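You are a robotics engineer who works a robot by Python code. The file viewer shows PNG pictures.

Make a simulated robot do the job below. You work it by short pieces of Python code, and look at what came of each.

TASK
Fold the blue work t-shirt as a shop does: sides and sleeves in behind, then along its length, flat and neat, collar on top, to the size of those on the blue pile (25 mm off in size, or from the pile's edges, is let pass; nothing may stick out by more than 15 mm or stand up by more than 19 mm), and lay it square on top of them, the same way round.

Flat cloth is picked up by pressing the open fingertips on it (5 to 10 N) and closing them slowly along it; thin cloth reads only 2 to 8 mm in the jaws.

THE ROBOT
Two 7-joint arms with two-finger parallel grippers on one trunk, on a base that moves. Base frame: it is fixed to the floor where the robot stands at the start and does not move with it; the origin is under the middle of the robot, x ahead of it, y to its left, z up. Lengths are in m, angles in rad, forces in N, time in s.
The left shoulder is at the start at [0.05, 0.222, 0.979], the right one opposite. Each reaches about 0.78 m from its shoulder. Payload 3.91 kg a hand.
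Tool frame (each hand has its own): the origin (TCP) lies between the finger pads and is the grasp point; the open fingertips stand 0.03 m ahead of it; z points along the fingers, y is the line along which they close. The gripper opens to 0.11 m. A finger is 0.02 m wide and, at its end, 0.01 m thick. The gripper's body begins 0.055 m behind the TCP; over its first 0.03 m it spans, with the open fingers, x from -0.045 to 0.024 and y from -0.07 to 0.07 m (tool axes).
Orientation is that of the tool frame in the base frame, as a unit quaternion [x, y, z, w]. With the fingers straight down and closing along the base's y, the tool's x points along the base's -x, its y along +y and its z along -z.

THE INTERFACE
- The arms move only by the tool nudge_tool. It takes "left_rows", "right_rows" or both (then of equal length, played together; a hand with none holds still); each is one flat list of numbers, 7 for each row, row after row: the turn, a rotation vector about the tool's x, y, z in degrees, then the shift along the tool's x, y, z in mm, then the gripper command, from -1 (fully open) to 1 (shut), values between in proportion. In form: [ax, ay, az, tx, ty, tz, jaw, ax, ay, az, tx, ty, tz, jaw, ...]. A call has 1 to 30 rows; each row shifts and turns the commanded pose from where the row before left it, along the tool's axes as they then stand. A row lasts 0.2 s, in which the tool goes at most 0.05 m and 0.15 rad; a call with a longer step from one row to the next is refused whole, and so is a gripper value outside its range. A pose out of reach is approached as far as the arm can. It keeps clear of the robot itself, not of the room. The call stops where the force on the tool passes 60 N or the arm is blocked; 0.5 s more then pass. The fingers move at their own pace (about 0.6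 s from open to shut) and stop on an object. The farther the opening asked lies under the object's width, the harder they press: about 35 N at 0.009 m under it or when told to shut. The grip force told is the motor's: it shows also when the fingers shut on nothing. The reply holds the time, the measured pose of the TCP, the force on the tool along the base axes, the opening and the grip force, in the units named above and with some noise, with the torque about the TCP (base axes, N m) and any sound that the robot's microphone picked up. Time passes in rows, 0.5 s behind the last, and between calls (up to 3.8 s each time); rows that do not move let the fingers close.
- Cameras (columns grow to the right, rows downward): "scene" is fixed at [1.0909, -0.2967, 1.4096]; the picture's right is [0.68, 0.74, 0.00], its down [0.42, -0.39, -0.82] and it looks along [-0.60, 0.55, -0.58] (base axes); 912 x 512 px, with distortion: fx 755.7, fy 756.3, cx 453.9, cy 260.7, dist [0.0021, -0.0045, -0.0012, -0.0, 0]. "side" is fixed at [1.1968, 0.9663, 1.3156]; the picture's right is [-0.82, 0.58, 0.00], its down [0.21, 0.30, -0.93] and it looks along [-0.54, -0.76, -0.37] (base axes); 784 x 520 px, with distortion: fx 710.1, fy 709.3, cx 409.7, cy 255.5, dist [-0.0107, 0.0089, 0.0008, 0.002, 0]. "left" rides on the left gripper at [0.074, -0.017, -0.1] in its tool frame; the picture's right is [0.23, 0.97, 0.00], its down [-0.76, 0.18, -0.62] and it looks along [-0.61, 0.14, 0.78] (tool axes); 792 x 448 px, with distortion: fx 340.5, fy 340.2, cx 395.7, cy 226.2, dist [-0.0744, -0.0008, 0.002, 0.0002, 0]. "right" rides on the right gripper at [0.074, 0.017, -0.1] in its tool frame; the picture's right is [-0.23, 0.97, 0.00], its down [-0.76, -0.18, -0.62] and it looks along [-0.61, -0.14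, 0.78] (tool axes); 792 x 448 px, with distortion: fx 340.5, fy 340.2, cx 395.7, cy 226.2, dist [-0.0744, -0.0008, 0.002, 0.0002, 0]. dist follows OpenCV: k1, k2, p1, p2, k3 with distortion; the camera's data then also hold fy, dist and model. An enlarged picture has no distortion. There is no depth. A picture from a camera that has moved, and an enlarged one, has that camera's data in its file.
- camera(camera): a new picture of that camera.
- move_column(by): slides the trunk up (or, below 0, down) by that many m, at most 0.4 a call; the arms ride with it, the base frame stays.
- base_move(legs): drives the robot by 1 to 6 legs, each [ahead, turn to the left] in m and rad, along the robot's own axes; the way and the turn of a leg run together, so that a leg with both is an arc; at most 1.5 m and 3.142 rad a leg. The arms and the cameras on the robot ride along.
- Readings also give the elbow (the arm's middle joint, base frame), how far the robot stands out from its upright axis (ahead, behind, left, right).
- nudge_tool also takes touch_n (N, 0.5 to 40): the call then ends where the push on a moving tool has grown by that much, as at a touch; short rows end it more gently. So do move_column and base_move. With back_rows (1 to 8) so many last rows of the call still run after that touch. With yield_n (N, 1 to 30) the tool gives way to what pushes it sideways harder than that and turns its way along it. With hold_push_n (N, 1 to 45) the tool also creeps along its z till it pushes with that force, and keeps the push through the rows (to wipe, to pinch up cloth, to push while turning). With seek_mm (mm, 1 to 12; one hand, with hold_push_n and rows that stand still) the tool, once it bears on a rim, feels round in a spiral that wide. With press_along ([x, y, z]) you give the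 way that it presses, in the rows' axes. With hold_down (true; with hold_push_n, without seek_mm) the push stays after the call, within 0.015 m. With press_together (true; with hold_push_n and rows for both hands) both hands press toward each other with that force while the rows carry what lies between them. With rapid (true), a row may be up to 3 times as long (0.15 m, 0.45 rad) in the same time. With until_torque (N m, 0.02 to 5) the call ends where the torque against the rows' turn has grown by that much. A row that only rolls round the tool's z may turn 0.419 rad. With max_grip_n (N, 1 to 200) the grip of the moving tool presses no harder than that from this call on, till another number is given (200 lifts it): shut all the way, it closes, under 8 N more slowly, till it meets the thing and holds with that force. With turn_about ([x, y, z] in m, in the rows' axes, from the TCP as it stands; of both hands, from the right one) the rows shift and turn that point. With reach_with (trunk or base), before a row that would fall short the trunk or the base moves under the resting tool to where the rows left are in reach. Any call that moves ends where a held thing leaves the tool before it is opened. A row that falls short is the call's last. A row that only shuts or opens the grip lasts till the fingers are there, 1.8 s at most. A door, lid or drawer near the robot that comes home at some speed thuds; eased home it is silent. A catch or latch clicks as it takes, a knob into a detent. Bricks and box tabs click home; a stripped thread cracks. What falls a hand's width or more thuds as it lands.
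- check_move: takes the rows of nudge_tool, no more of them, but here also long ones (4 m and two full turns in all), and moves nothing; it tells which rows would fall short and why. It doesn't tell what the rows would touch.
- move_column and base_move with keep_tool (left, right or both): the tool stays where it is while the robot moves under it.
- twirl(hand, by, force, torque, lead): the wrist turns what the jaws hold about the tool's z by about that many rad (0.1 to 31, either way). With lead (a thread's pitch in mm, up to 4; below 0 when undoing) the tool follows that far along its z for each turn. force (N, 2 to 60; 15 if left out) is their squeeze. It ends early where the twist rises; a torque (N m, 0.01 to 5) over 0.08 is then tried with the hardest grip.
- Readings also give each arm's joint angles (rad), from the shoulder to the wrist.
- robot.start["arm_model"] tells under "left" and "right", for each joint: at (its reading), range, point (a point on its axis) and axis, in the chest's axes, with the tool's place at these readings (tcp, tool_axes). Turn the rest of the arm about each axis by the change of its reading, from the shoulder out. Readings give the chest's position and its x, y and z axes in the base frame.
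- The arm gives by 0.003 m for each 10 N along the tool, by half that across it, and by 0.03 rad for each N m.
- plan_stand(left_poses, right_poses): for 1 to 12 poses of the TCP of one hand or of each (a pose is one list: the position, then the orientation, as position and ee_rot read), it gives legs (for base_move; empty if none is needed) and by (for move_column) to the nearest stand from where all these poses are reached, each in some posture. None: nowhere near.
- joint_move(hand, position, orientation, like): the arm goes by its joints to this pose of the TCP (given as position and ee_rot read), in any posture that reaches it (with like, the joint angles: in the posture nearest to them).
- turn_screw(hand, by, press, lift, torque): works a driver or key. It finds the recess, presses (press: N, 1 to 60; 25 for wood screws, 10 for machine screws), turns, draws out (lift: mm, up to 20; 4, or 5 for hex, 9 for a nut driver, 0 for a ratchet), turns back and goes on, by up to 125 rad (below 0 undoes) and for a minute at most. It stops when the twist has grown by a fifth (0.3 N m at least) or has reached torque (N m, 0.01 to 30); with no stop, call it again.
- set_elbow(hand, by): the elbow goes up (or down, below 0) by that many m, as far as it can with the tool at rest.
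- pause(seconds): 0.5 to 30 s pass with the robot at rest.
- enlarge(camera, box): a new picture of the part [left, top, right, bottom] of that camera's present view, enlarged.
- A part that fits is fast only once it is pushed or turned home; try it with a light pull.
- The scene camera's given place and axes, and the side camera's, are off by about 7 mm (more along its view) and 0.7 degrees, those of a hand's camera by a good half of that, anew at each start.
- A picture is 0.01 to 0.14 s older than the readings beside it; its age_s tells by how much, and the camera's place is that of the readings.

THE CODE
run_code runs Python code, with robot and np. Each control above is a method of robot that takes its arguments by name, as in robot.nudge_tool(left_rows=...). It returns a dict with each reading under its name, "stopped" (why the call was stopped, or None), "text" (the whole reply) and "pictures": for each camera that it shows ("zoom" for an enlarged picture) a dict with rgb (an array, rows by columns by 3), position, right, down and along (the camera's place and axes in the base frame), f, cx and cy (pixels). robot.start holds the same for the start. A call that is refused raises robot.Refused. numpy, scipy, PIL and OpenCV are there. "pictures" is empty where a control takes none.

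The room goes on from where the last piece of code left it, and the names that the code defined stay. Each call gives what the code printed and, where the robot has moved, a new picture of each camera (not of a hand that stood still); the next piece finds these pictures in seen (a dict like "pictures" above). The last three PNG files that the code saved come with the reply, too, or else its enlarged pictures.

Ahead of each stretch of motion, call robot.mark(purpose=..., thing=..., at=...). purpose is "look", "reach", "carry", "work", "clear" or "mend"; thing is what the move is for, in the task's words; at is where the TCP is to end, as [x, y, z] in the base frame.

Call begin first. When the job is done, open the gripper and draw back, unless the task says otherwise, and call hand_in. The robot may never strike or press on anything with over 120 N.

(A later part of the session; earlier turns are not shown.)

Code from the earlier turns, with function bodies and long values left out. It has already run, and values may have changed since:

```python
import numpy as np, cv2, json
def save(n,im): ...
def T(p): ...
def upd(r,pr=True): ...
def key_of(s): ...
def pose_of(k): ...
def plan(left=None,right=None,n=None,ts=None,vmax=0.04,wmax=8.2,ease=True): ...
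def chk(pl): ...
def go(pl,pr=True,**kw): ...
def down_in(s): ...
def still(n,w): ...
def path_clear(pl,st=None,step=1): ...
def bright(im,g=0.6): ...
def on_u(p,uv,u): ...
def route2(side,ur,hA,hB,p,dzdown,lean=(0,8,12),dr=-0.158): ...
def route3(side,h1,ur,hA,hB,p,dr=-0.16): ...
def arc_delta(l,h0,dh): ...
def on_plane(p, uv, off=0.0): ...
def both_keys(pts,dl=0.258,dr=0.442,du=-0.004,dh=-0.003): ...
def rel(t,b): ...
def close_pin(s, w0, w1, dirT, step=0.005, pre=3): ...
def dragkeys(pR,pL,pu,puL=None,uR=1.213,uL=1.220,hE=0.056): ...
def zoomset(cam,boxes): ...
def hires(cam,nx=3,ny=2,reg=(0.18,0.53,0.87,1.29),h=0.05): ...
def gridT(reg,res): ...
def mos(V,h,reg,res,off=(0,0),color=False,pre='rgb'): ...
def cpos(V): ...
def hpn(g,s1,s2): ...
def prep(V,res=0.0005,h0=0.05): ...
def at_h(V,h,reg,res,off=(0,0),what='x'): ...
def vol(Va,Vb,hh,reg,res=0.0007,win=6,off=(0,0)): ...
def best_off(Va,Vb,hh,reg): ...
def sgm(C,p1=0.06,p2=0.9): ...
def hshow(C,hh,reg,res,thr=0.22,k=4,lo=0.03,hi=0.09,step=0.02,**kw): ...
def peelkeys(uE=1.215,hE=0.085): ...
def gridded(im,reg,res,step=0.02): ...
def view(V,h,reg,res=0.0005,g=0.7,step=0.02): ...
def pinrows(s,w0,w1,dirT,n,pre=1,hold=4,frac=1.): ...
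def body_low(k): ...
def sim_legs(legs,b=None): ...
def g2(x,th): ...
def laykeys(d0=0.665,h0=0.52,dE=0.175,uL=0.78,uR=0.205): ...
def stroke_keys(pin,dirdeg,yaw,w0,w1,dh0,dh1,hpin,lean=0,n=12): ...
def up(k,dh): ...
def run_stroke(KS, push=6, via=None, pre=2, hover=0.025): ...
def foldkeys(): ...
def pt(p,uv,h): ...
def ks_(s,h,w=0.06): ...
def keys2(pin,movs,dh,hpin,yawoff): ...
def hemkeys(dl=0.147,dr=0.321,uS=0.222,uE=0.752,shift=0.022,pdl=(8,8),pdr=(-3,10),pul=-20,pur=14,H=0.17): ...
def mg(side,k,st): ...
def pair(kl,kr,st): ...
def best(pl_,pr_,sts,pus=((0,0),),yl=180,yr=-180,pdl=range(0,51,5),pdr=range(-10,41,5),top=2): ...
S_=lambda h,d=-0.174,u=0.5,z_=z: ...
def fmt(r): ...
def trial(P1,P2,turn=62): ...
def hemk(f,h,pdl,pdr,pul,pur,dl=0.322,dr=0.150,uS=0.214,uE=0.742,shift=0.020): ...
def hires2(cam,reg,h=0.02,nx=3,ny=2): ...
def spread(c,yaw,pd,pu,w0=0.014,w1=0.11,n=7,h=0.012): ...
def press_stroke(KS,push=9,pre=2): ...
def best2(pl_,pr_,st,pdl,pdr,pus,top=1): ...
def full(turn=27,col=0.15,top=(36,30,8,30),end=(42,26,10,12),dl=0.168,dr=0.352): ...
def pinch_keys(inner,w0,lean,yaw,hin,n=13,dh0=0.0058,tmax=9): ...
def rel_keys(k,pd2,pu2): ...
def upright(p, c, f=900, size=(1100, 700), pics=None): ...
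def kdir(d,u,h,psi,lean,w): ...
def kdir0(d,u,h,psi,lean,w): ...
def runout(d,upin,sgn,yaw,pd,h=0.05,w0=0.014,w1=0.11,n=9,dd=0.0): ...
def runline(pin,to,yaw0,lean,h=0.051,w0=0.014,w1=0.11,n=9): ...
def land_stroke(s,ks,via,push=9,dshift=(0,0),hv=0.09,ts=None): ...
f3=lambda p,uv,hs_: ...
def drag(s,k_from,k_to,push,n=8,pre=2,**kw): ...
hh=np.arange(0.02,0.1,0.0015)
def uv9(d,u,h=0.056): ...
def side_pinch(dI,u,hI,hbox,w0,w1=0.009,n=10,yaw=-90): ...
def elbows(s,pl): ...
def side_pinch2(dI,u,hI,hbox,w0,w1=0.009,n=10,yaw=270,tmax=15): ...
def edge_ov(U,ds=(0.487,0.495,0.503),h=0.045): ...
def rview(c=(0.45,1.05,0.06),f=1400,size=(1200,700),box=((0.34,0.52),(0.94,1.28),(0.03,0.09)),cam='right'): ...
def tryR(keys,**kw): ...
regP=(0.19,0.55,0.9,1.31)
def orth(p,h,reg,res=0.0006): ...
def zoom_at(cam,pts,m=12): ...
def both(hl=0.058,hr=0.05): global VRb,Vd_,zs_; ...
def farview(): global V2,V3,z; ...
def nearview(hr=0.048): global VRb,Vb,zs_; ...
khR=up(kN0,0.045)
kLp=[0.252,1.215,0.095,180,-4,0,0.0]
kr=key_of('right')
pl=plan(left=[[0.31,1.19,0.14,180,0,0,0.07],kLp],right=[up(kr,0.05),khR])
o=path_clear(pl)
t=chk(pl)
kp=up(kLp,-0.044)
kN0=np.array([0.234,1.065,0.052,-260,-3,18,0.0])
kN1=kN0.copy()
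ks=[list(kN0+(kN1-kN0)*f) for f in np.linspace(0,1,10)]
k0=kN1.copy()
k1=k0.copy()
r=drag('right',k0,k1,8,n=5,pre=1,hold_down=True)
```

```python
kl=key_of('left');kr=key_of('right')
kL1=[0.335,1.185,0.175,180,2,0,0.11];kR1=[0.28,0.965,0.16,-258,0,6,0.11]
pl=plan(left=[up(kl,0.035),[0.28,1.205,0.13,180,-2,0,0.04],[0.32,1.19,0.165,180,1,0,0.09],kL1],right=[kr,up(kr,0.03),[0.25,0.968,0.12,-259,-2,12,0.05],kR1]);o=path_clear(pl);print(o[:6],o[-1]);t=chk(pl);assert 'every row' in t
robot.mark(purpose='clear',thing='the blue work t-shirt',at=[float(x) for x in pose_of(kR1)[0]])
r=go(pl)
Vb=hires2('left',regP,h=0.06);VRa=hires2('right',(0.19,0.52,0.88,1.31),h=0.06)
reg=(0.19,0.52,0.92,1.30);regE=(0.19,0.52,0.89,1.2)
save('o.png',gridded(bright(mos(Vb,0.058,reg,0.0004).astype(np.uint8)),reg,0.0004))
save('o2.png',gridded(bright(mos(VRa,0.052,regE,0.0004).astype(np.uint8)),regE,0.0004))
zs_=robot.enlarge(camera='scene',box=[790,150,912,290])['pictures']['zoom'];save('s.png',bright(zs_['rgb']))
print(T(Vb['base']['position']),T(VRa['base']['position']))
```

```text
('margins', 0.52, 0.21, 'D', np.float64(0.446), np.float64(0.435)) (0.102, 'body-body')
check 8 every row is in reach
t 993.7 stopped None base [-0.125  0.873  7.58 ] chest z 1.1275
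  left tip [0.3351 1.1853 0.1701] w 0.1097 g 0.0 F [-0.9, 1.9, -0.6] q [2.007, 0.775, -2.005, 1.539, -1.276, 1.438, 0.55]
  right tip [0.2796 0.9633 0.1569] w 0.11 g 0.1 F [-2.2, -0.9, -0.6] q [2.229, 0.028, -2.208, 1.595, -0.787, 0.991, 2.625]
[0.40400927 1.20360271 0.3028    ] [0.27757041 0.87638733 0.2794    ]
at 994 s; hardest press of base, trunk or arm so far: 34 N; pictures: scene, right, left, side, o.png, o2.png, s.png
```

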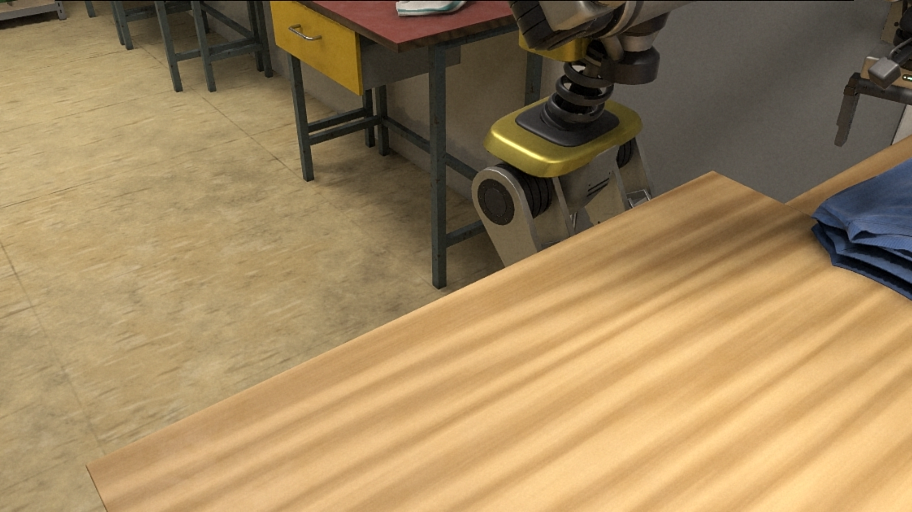

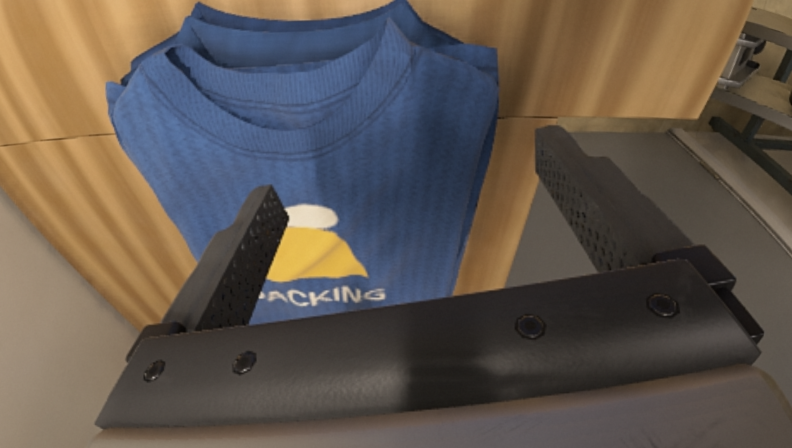

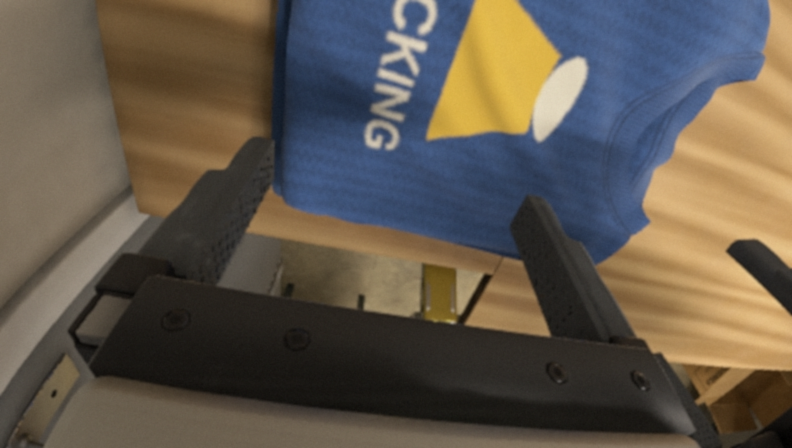

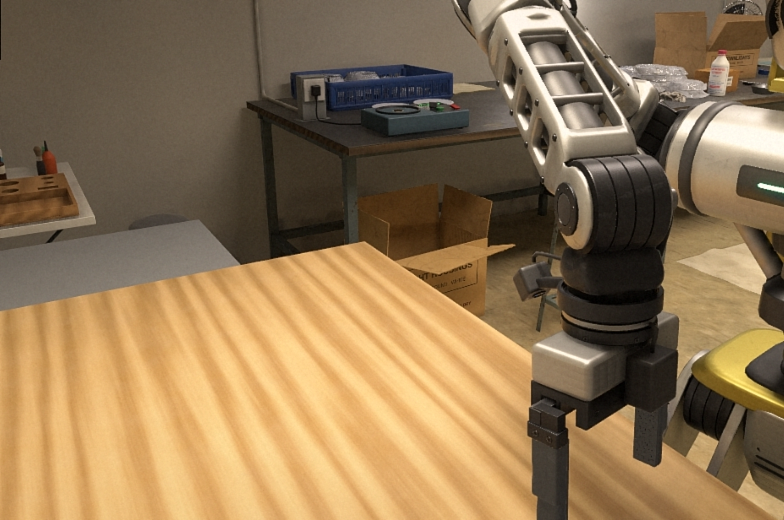

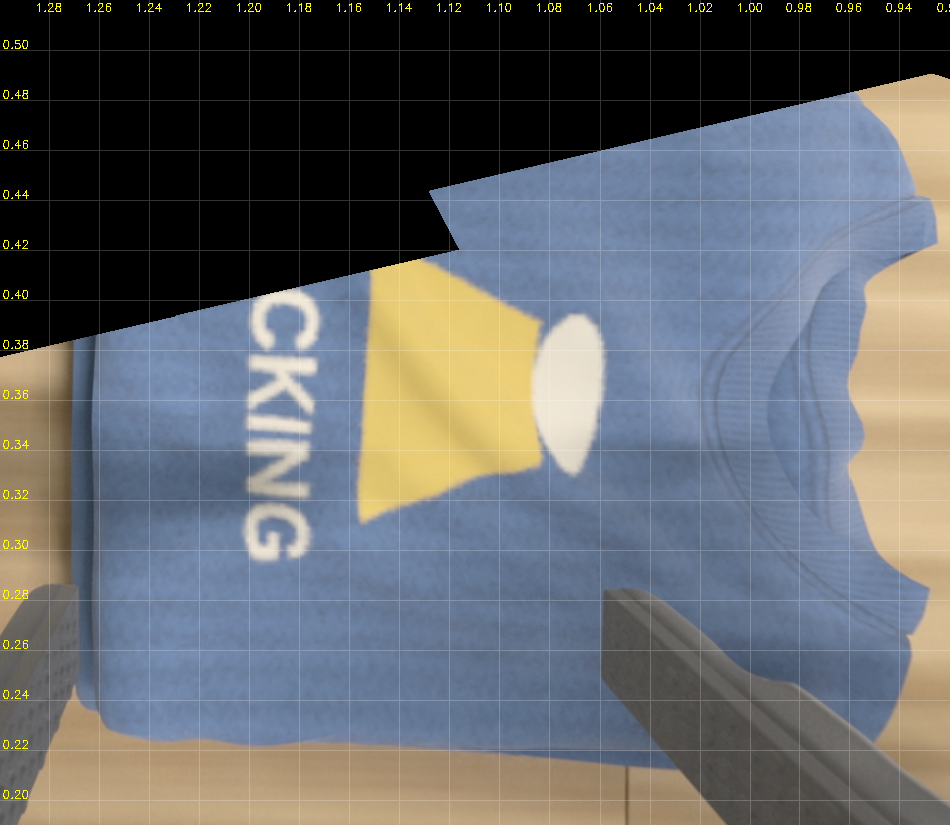

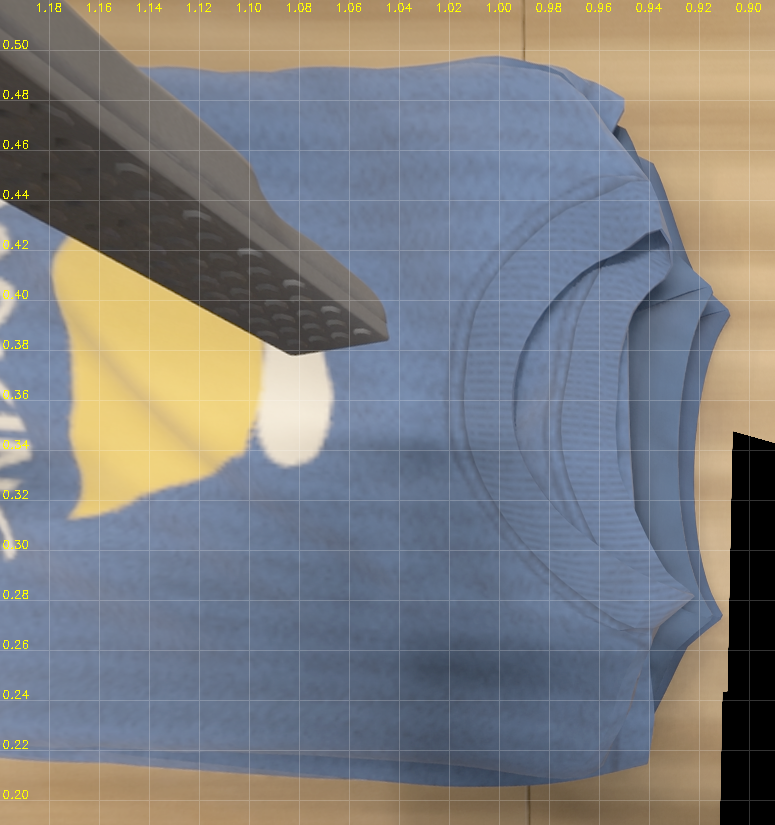

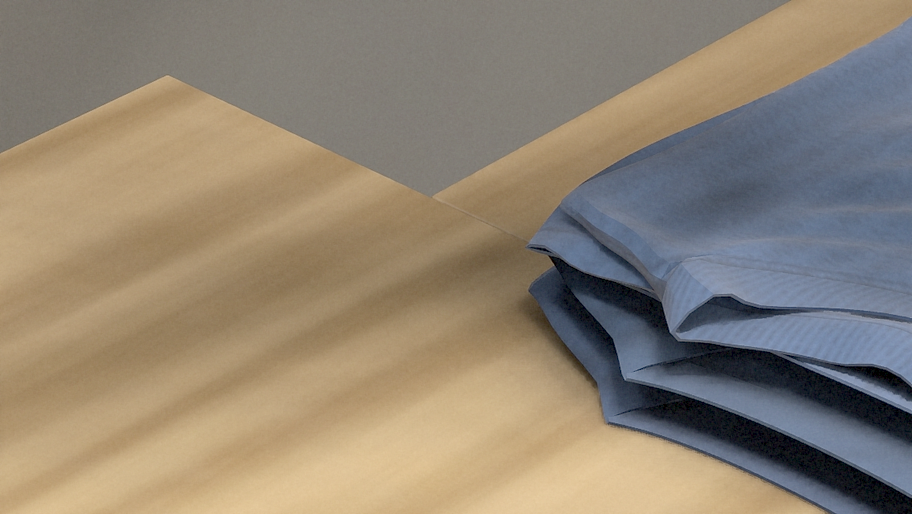

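```python
kL2=[0.44,1.185,0.18,180,8,0,0.11];kR2=[0.39,0.955,0.165,-258,0,8,0.11]
pl=plan(left=[kL2],right=[kR2]);o=path_clear(pl);print(o[:6],o[-1]);t=chk(pl);assert 'every row' in t
robot.mark(purpose='look',thing='flatness of the blue work t-shirt',at=[float(x) for x in pose_of(kL2)[0]])
r=go(pl)
Va=hires2('left',regP,h=0.06);VRc=hires2('right',(0.19,0.52,0.88,1.31),h=0.06)
reg=(0.19,0.52,0.91,1.29)
for V_ in(Va,Vb,VRa,VRc): prep(V_,h0=0.06)
off,_=best_off(Va,Vb,hh[::2],reg);print(off)
C1=vol(Va,Vb,hh,reg,off=off);im1,Hm1,S1=hshow(C1,hh,reg,0.0007)
off,_=best_off(VRa,VRc,hh[::2],reg);print(off)
C2=vol(VRa,VRc,hh,reg,off=off);im2,Hm2,S2=hshow(C2,hh,reg,0.0007)
save('h.png',np.hstack([im1,im2]))
save('o.png',gridded(bright(mos(Va,0.058,reg,0.0004).astype(np.uint8)),reg,0.0004))
regE=(0.19,0.52,0.89,1.2)
save('o2.png',gridded(bright(mos(VRc,0.052,regE,0.0004).astype(np.uint8)),regE,0.0004))
print(T(Va['base']['position']),T(VRc['base']['position']))
```

```text
('margins', 0.61, 0.54, 'D', np.float64(0.526), np.float64(0.513)) (0.105, 'body-body')
check 4 every row is in reach
t 995.0 stopped None base [-0.125  0.873  7.58 ] chest z 1.1275
  left tip [0.4392 1.1853 0.1794] w 0.1097 g 0.1 F [-1.3, 0.7, -0.3] q [1.88, 0.515, -1.937, 1.031, -1.272, 1.407, 0.339]
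  right tip [0.3904 0.9552 0.1644] w 0.11 g 0.0 F [-2.0, -0.5, 0.4] q [2.032, 0.023, -2.203, 1.117, -0.775, 1.183, 2.302]
[ 0.00000829 -0.00074995]
[-0. -0.]
[0.49432407 1.20460077 0.3184    ] [0.38871009 0.86340346 0.283     ]
at 995 s; hardest press of base, trunk or arm so far: 34 N; pictures: scene, right, left, side, h.png, o.png, o2.png
```

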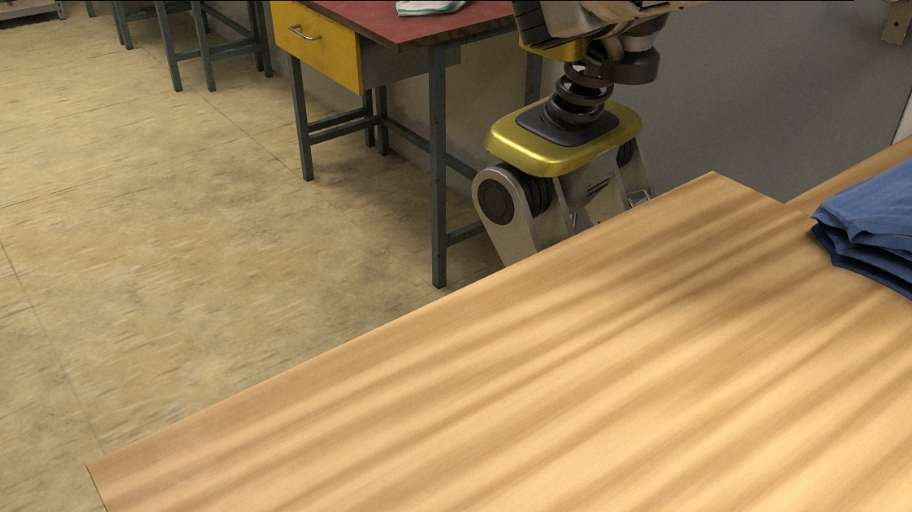

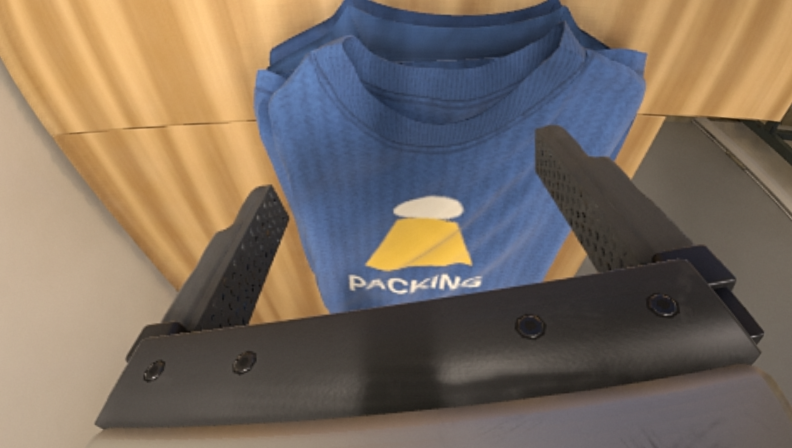

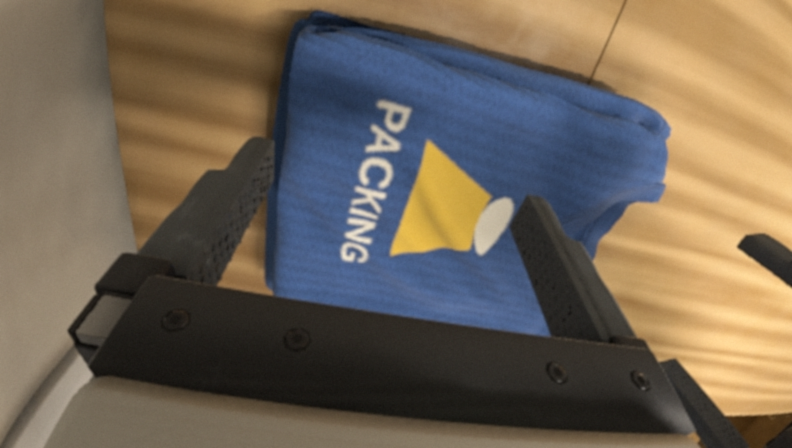

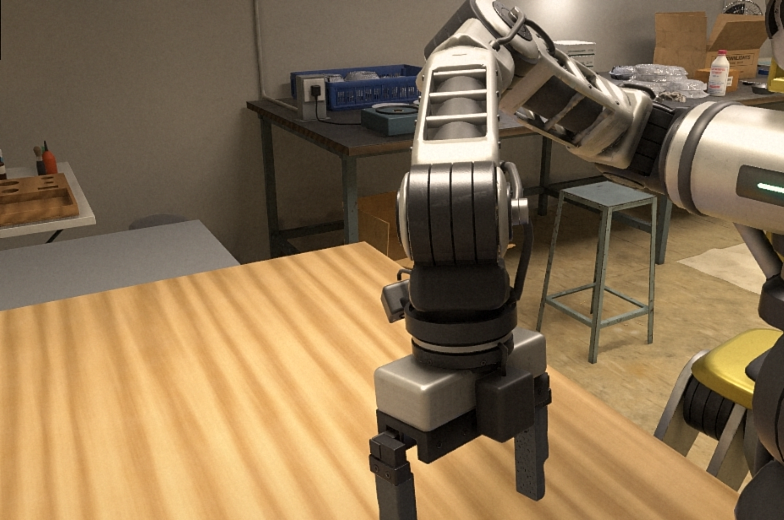

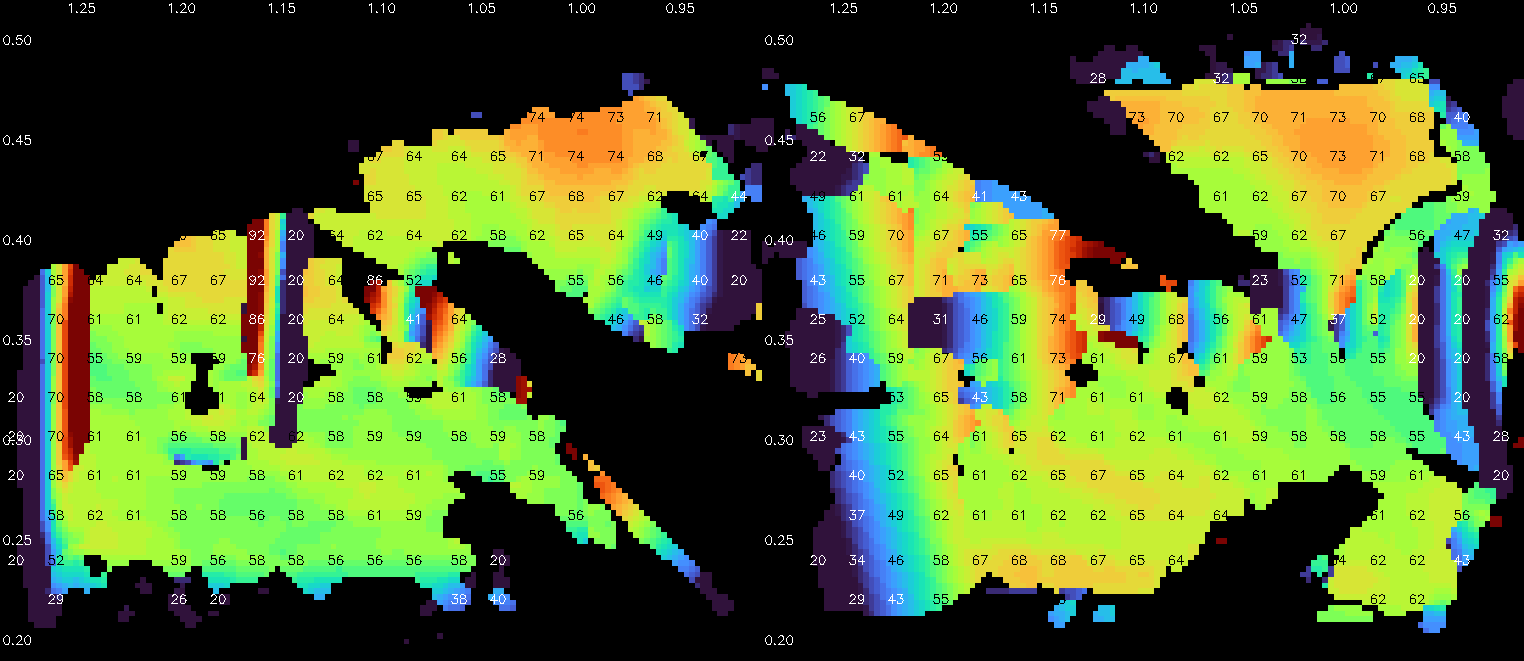

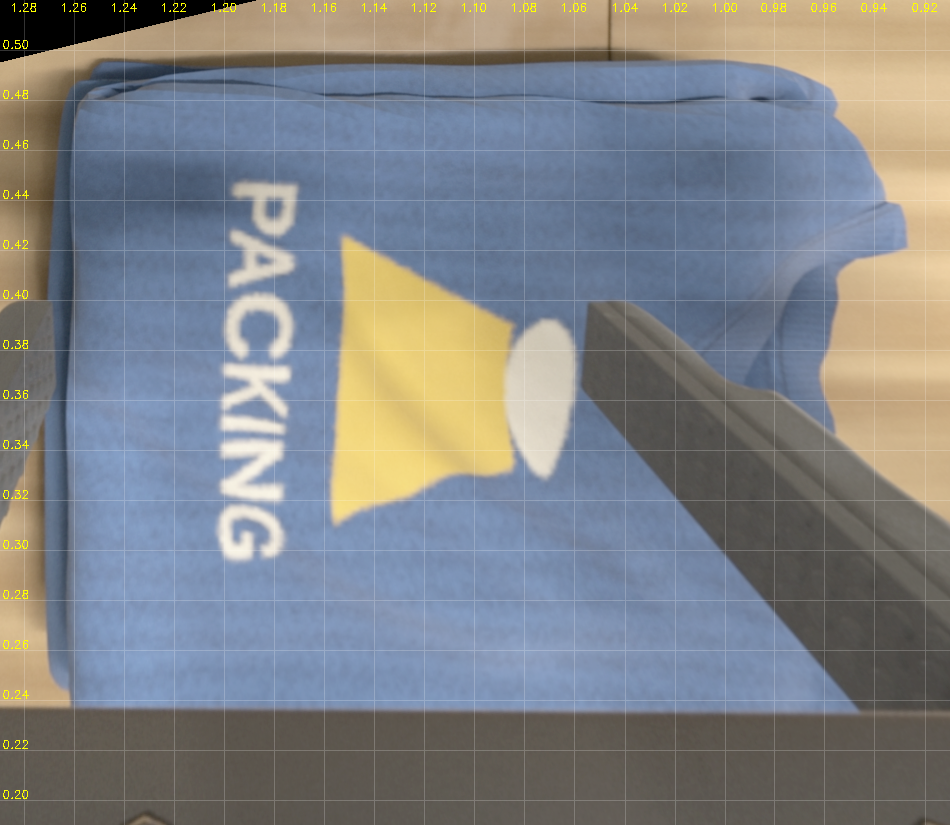

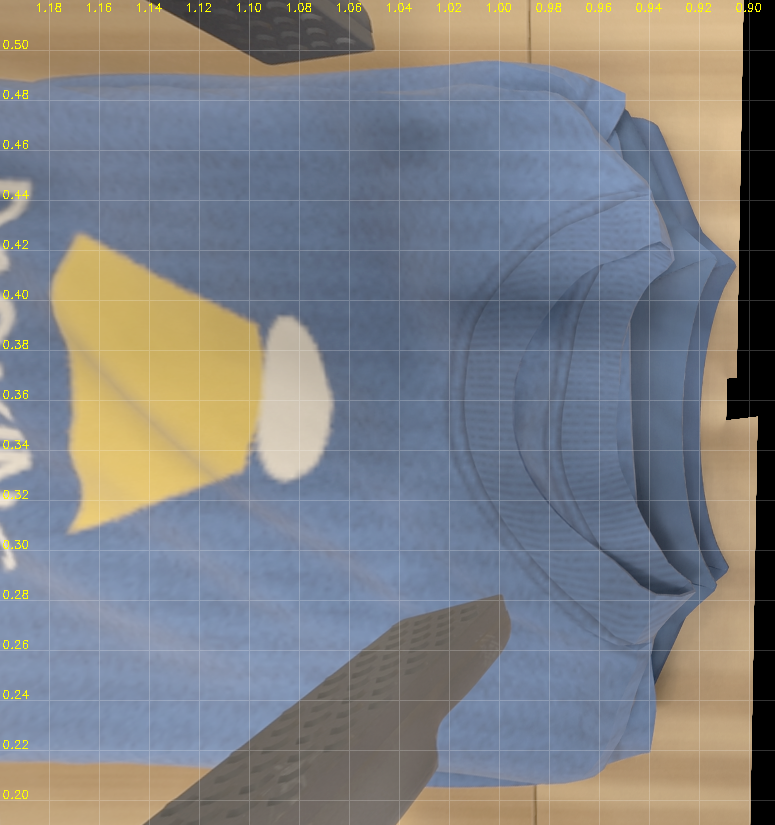

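```python
kR3=[0.40,0.84,0.135,-258,-4,32,0.11]
pl=plan(right=[kR3]);o=path_clear(pl);print(o[:6],o[-1]);t=chk(pl);assert 'every row' in t
robot.mark(purpose='clear',thing='the blue work t-shirt',at=[float(x) for x in pose_of(kR3)[0]])
r=go(pl)
U3=rview(c=(0.36,1.0,0.05),f=1250,size=(1400,620),box=((0.2,0.51),(0.92,1.28),(0.0,0.09)));save('r.png',bright(U3['rgb']));print(T(U3['position']))
```

```text
('margins', 0.6, 0.86, 'D', np.float64(0.527), np.float64(0.498)) (0.149, 'body-body')
check 4 every row is in reach
t 996.3 stopped None base [-0.125  0.873  7.58 ] chest z 1.1275
  left tip [0.4392 1.1859 0.1795] w 0.1097 g 0.1 F [0.0, 1.3, 0.2] q [1.881, 0.518, -1.939, 1.037, -1.274, 1.403, 0.342]
  right tip [0.4009 0.8405 0.1352] w 0.11 g 0.0 F [-2.7, 2.4, 0.7] q [1.899, 0.618, -2.114, 1.431, -0.721, 0.955, 1.95]
[0.40560163 0.70770427 0.2048    ]
at 996 s; hardest press of base, trunk or arm so far: 34 N; pictures: scene, right, side, r.png
```

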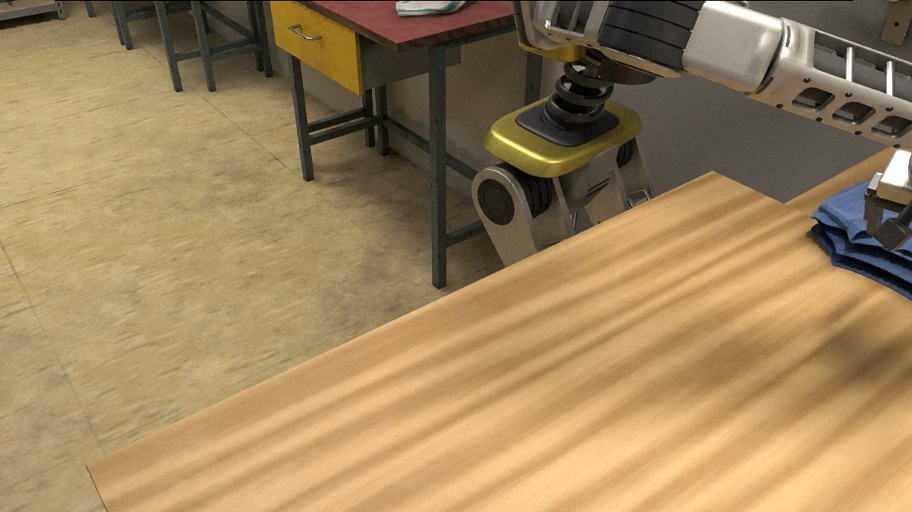

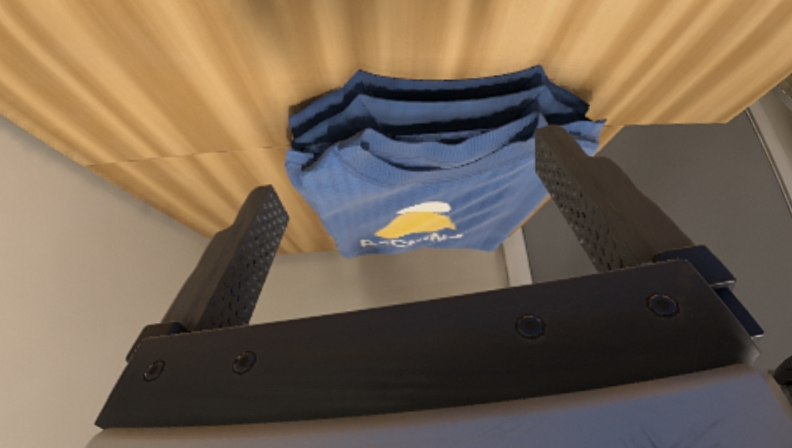

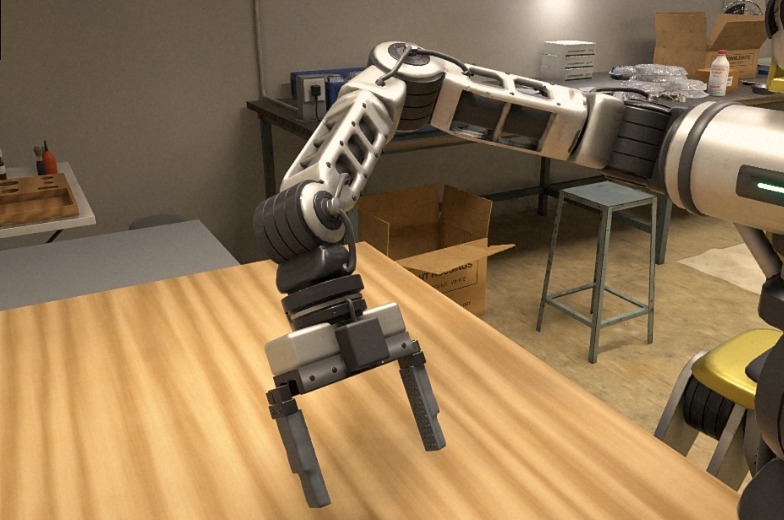

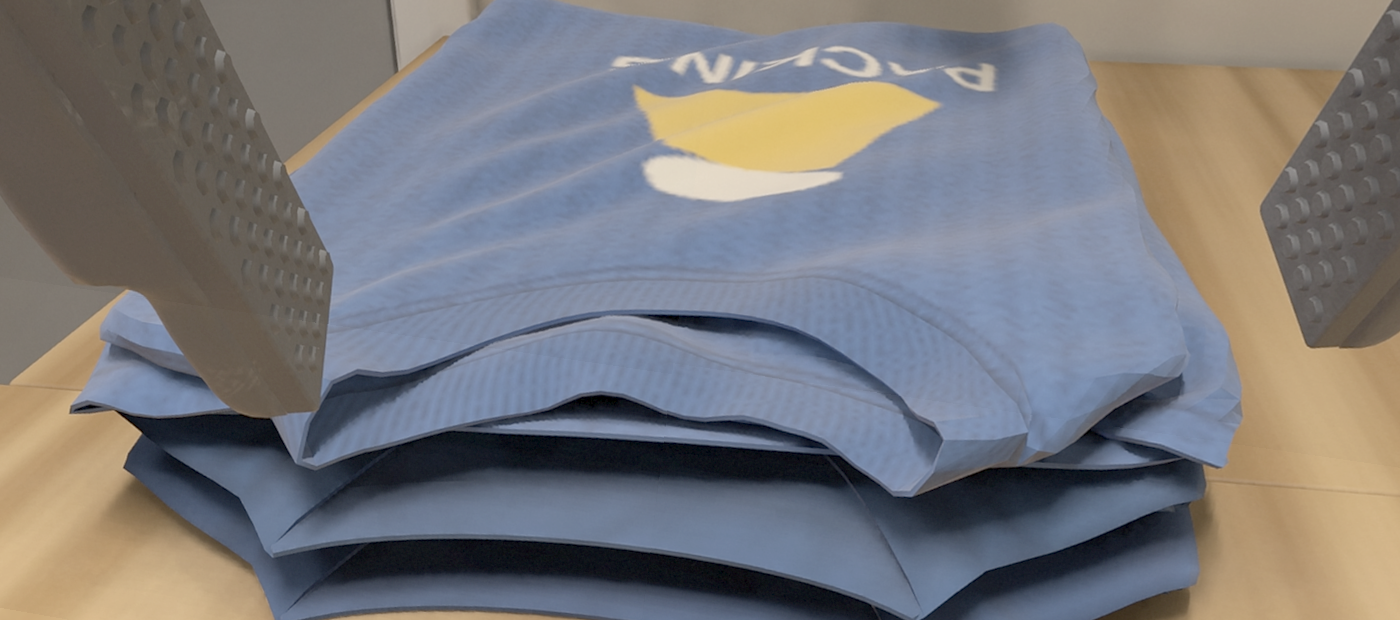

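```python
ksS=spread((0.449,0.999),180,7,0,w0=0.014,w1=0.064,n=6,h=0.05);kh=up(ksS[0],0.045)
pl=plan(left=[kh,ksS[0]]);chk(pl);o=path_clear(pl);print(o if isinstance(o,str) else (o[:6],o[-1]))
```

```text
check 14 every row is in reach
(('margins', 0.54, 0.86, 'D', np.float64(0.54), np.float64(0.466)), (0.078, 'body-fing'))
at 996 s; hardest press of base, trunk or arm so far: 34 N; pictures: scene, side
```

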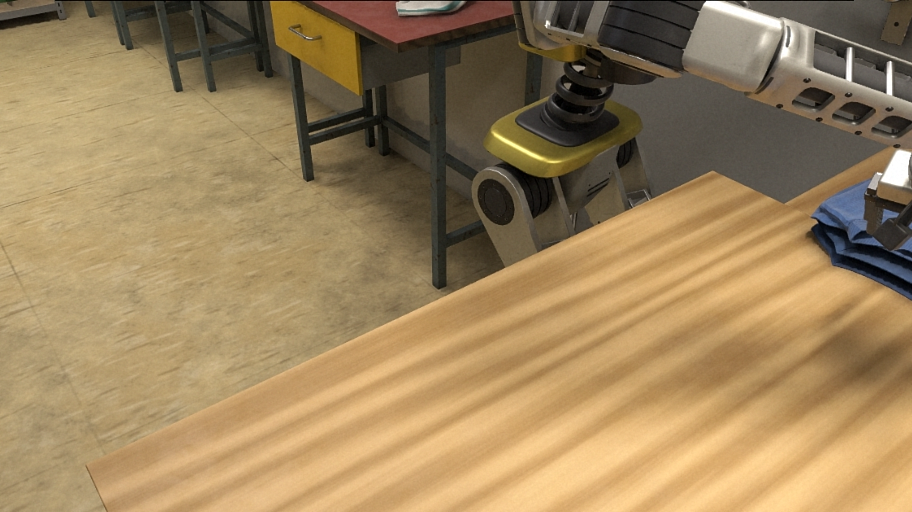

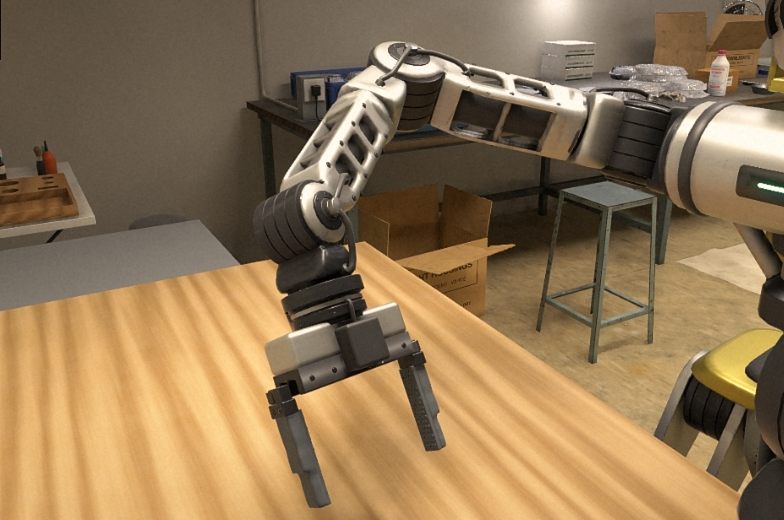

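```python
ksS=spread((0.448,0.999),180,3,0,w0=0.014,w1=0.064,n=6,h=0.05)
robot.mark(purpose='work',thing='press the far shoulder of the blue work t-shirt flat',at=[float(x) for x in pose_of(ksS[-1])[0]])
r=land_stroke('left',ksS,[],push=12,hv=0.097)
kl=key_of('left');kL3=[0.44,1.08,0.185,180,8,0,0.11]
pl=plan(left=[up(kl,0.045),kL3]);o=path_clear(pl);print(o[:6],o[-1]);t=chk(pl);assert 'every row' in t
robot.mark(purpose='clear',thing='the blue work t-shirt',at=[float(x) for x in pose_of(kL3)[0]])
r=go(pl)
U4=rview(c=(0.36,1.0,0.05),f=1250,size=(1400,620),box=((0.2,0.51),(0.92,1.28),(0.0,0.09)));save('r.png',np.vstack([bright(U3['rgb'])[150:520],bright(U4['rgb'])[150:520]]))
Va2=hires2('left',regP,h=0.06);reg=(0.19,0.52,0.90,1.29)
save('o.png',gridded(bright(mos(Va2,0.058,reg,0.0004).astype(np.uint8)),reg,0.0004));print(T(Va2['base']['position']))
```

```text
t 1002.8 stopped None base [-0.125  0.873  7.58 ] chest z 1.1276
  left tip [0.449  0.9957 0.048 ] w 0.0632 g 0.0 F [-0.8, -3.5, 11.4] q [1.614, 0.04, -1.976, 0.792, -1.286, 1.269, 0.578]
  right tip [0.3998 0.8394 0.1353] w 0.11 g 0.1 F [-1.7, 2.2, 0.3] q [1.899, 0.62, -2.115, 1.433, -0.721, 0.955, 1.948]
('margins', 0.49, 0.86, 'D', np.float64(0.553), np.float64(0.465)) (0.078, 'body-fing')
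check 8 every row is in reach
t 1005.1 stopped None base [-0.125  0.873  7.58 ] chest z 1.1276
  left tip [0.4402 1.0844 0.1782] w 0.1094 g 0.0 F [-0.5, 2.1, -0.3] q [1.878, 0.347, -1.911, 1.077, -1.269, 1.396, 0.548]
  right tip [0.4006 0.8397 0.1346] w 0.11 g 0.1 F [-2.3, 1.9, 0.7] q [1.899, 0.62, -2.115, 1.433, -0.721, 0.955, 1.948]
[0.49572393 1.10377651 0.317     ]
at 1005 s; hardest press of base, trunk or arm so far: 34 N; pictures: scene, left, side, r.png, o.png
```

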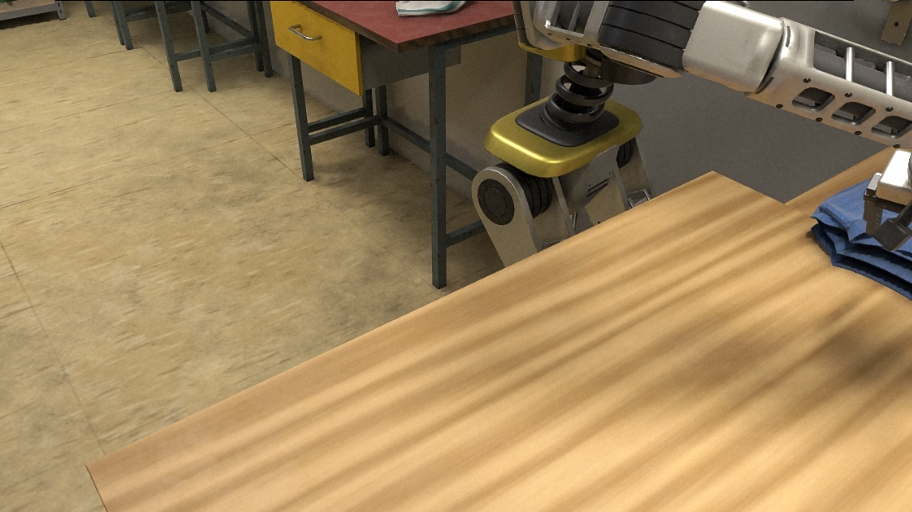

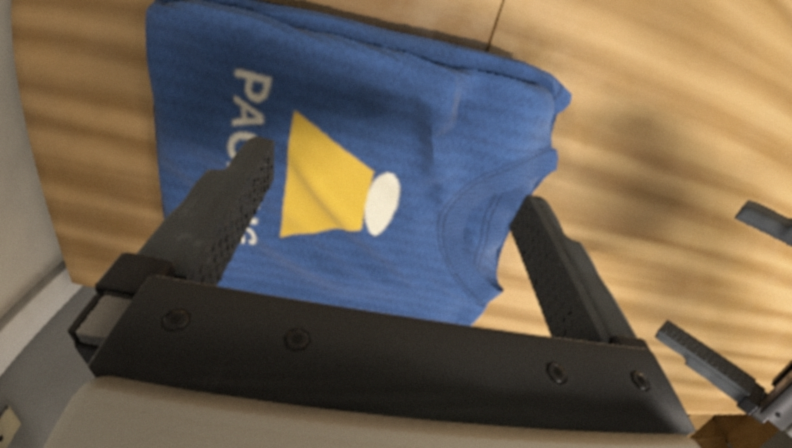

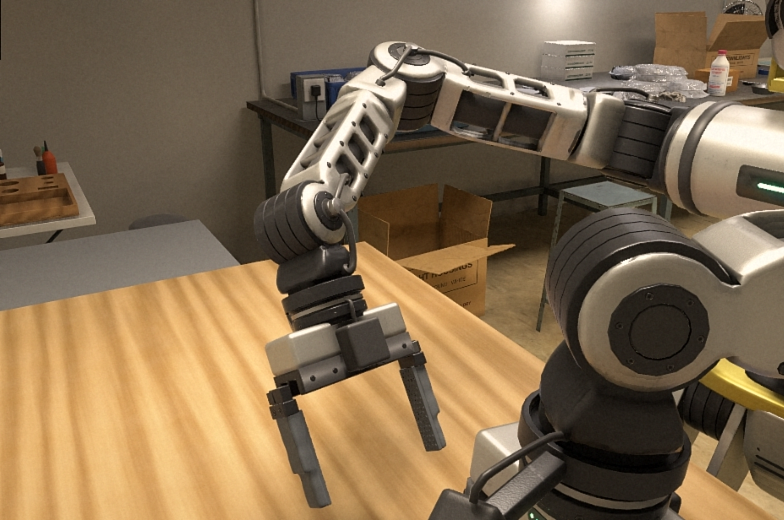

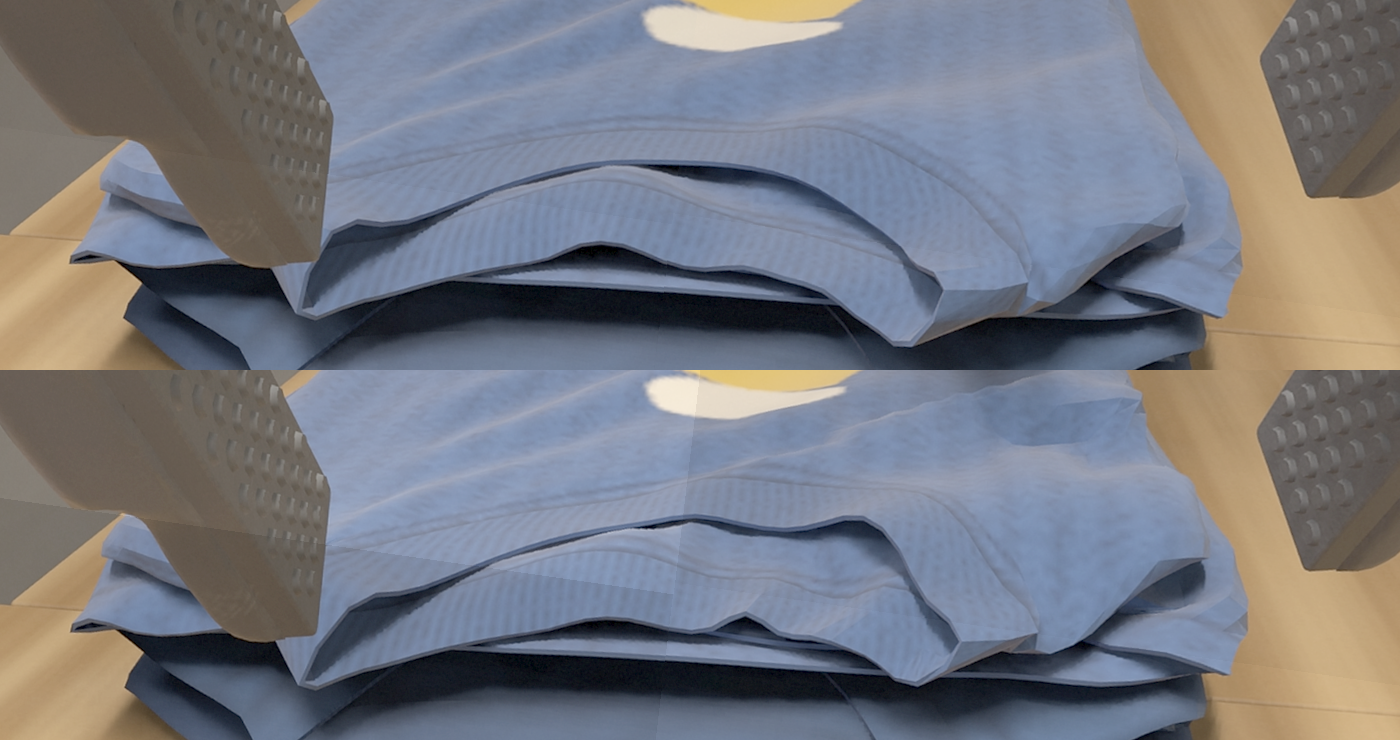

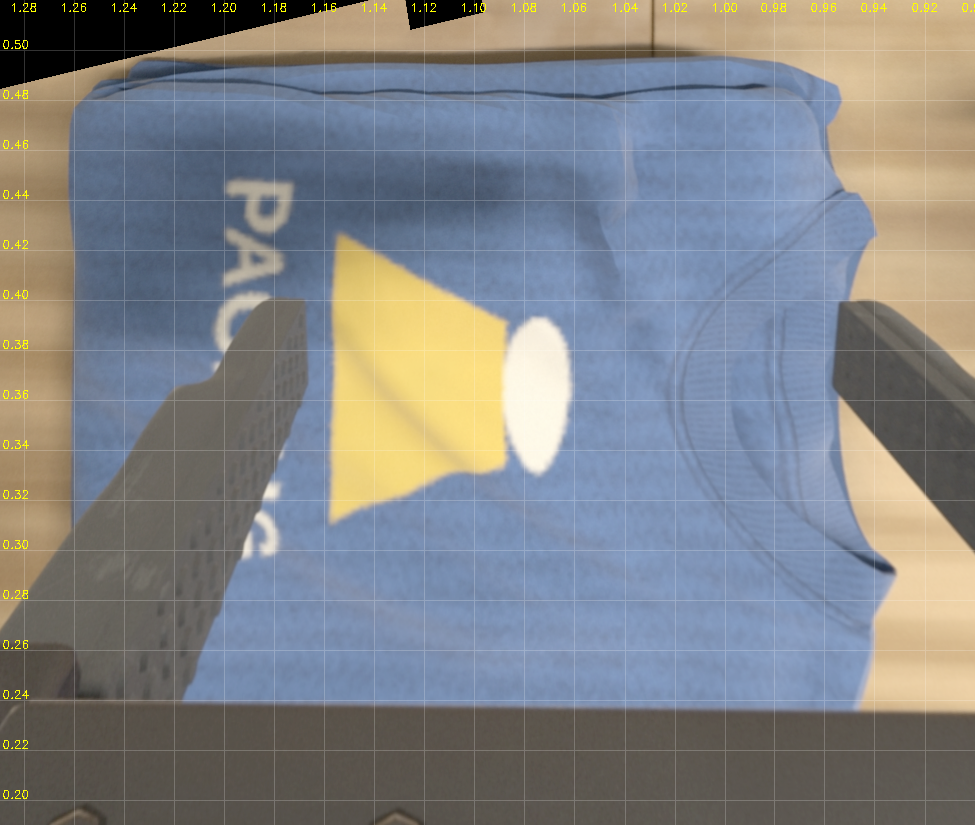

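```python
for uv in [(1060,166),(1130,178),(960,180),(1030,228),(1190,255)]: print(uv,f3(U4,uv,[0.06,0.07,0.075,0.08,0.085]))
ksT=runout(0.449,1.092,-1,180,3,h=0.05,w0=0.014,w1=0.11,n=10)
robot.mark(purpose='mend',thing='stroke the wave out of the far shoulder of the blue work t-shirt',at=[float(x) for x in pose_of(ksT[-1])[0]])
r=land_stroke('left',ksT,[],push=10,hv=0.097)
U5=rview(c=(0.36,1.0,0.05),f=1250,size=(1400,620),box=((0.2,0.51),(0.92,1.28),(0.0,0.09)));save('r.png',bright(U5['rgb']))
Vq=hires2('left',(0.3,0.55,0.9,1.31),h=0.06);regF=(0.36,0.54,0.9,1.31)
save('o.png',gridded(bright(mos(Vq,0.053,regF,0.0004).astype(np.uint8)),regF,0.0004))
```

```text
(1060, 166) [(0.462, 1.098, 0.06), (0.458, 1.071, 0.07), (0.456, 1.057, 0.075), (0.454, 1.044, 0.08), (0.452, 1.03, 0.085)]
(1130, 178) [(0.482, 1.09, 0.06), (0.477, 1.064, 0.07), (0.474, 1.05, 0.075), (0.472, 1.037, 0.08), (0.469, 1.024, 0.085)]
(960, 180) [(0.43, 1.08, 0.06), (0.428, 1.054, 0.07), (0.427, 1.042, 0.075), (0.426, 1.029, 0.08), (0.425, 1.016, 0.085)]
(1030, 228) [(0.448, 1.046, 0.06), (0.445, 1.022, 0.07), (0.444, 1.01, 0.075), (0.443, 0.999, 0.08), (0.441, 0.987, 0.085)]
(1190, 255) [(0.49, 1.034, 0.06), (0.484, 1.011, 0.07), (0.481, 1.0, 0.075), (0.478, 0.989, 0.08), (0.475, 0.977, 0.085)]
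t 1010.3 stopped None base [-0.125  0.873  7.58 ] chest z 1.1276
  left tip [0.4504 1.0353 0.049 ] w 0.1094 g 0.1 F [-1.5, 7.1, 10.1] q [1.611, 0.136, -1.944, 0.834, -1.321, 1.279, 0.538]
  right tip [0.3998 0.84   0.1353] w 0.11 g 0.1 F [-1.8, 2.3, 0.7] q [1.899, 0.62, -2.115, 1.433, -0.721, 0.955, 1.948]
at 1010 s; hardest press of base, trunk or arm so far: 34 N; pictures: scene, left, side, r.png, o.png
```

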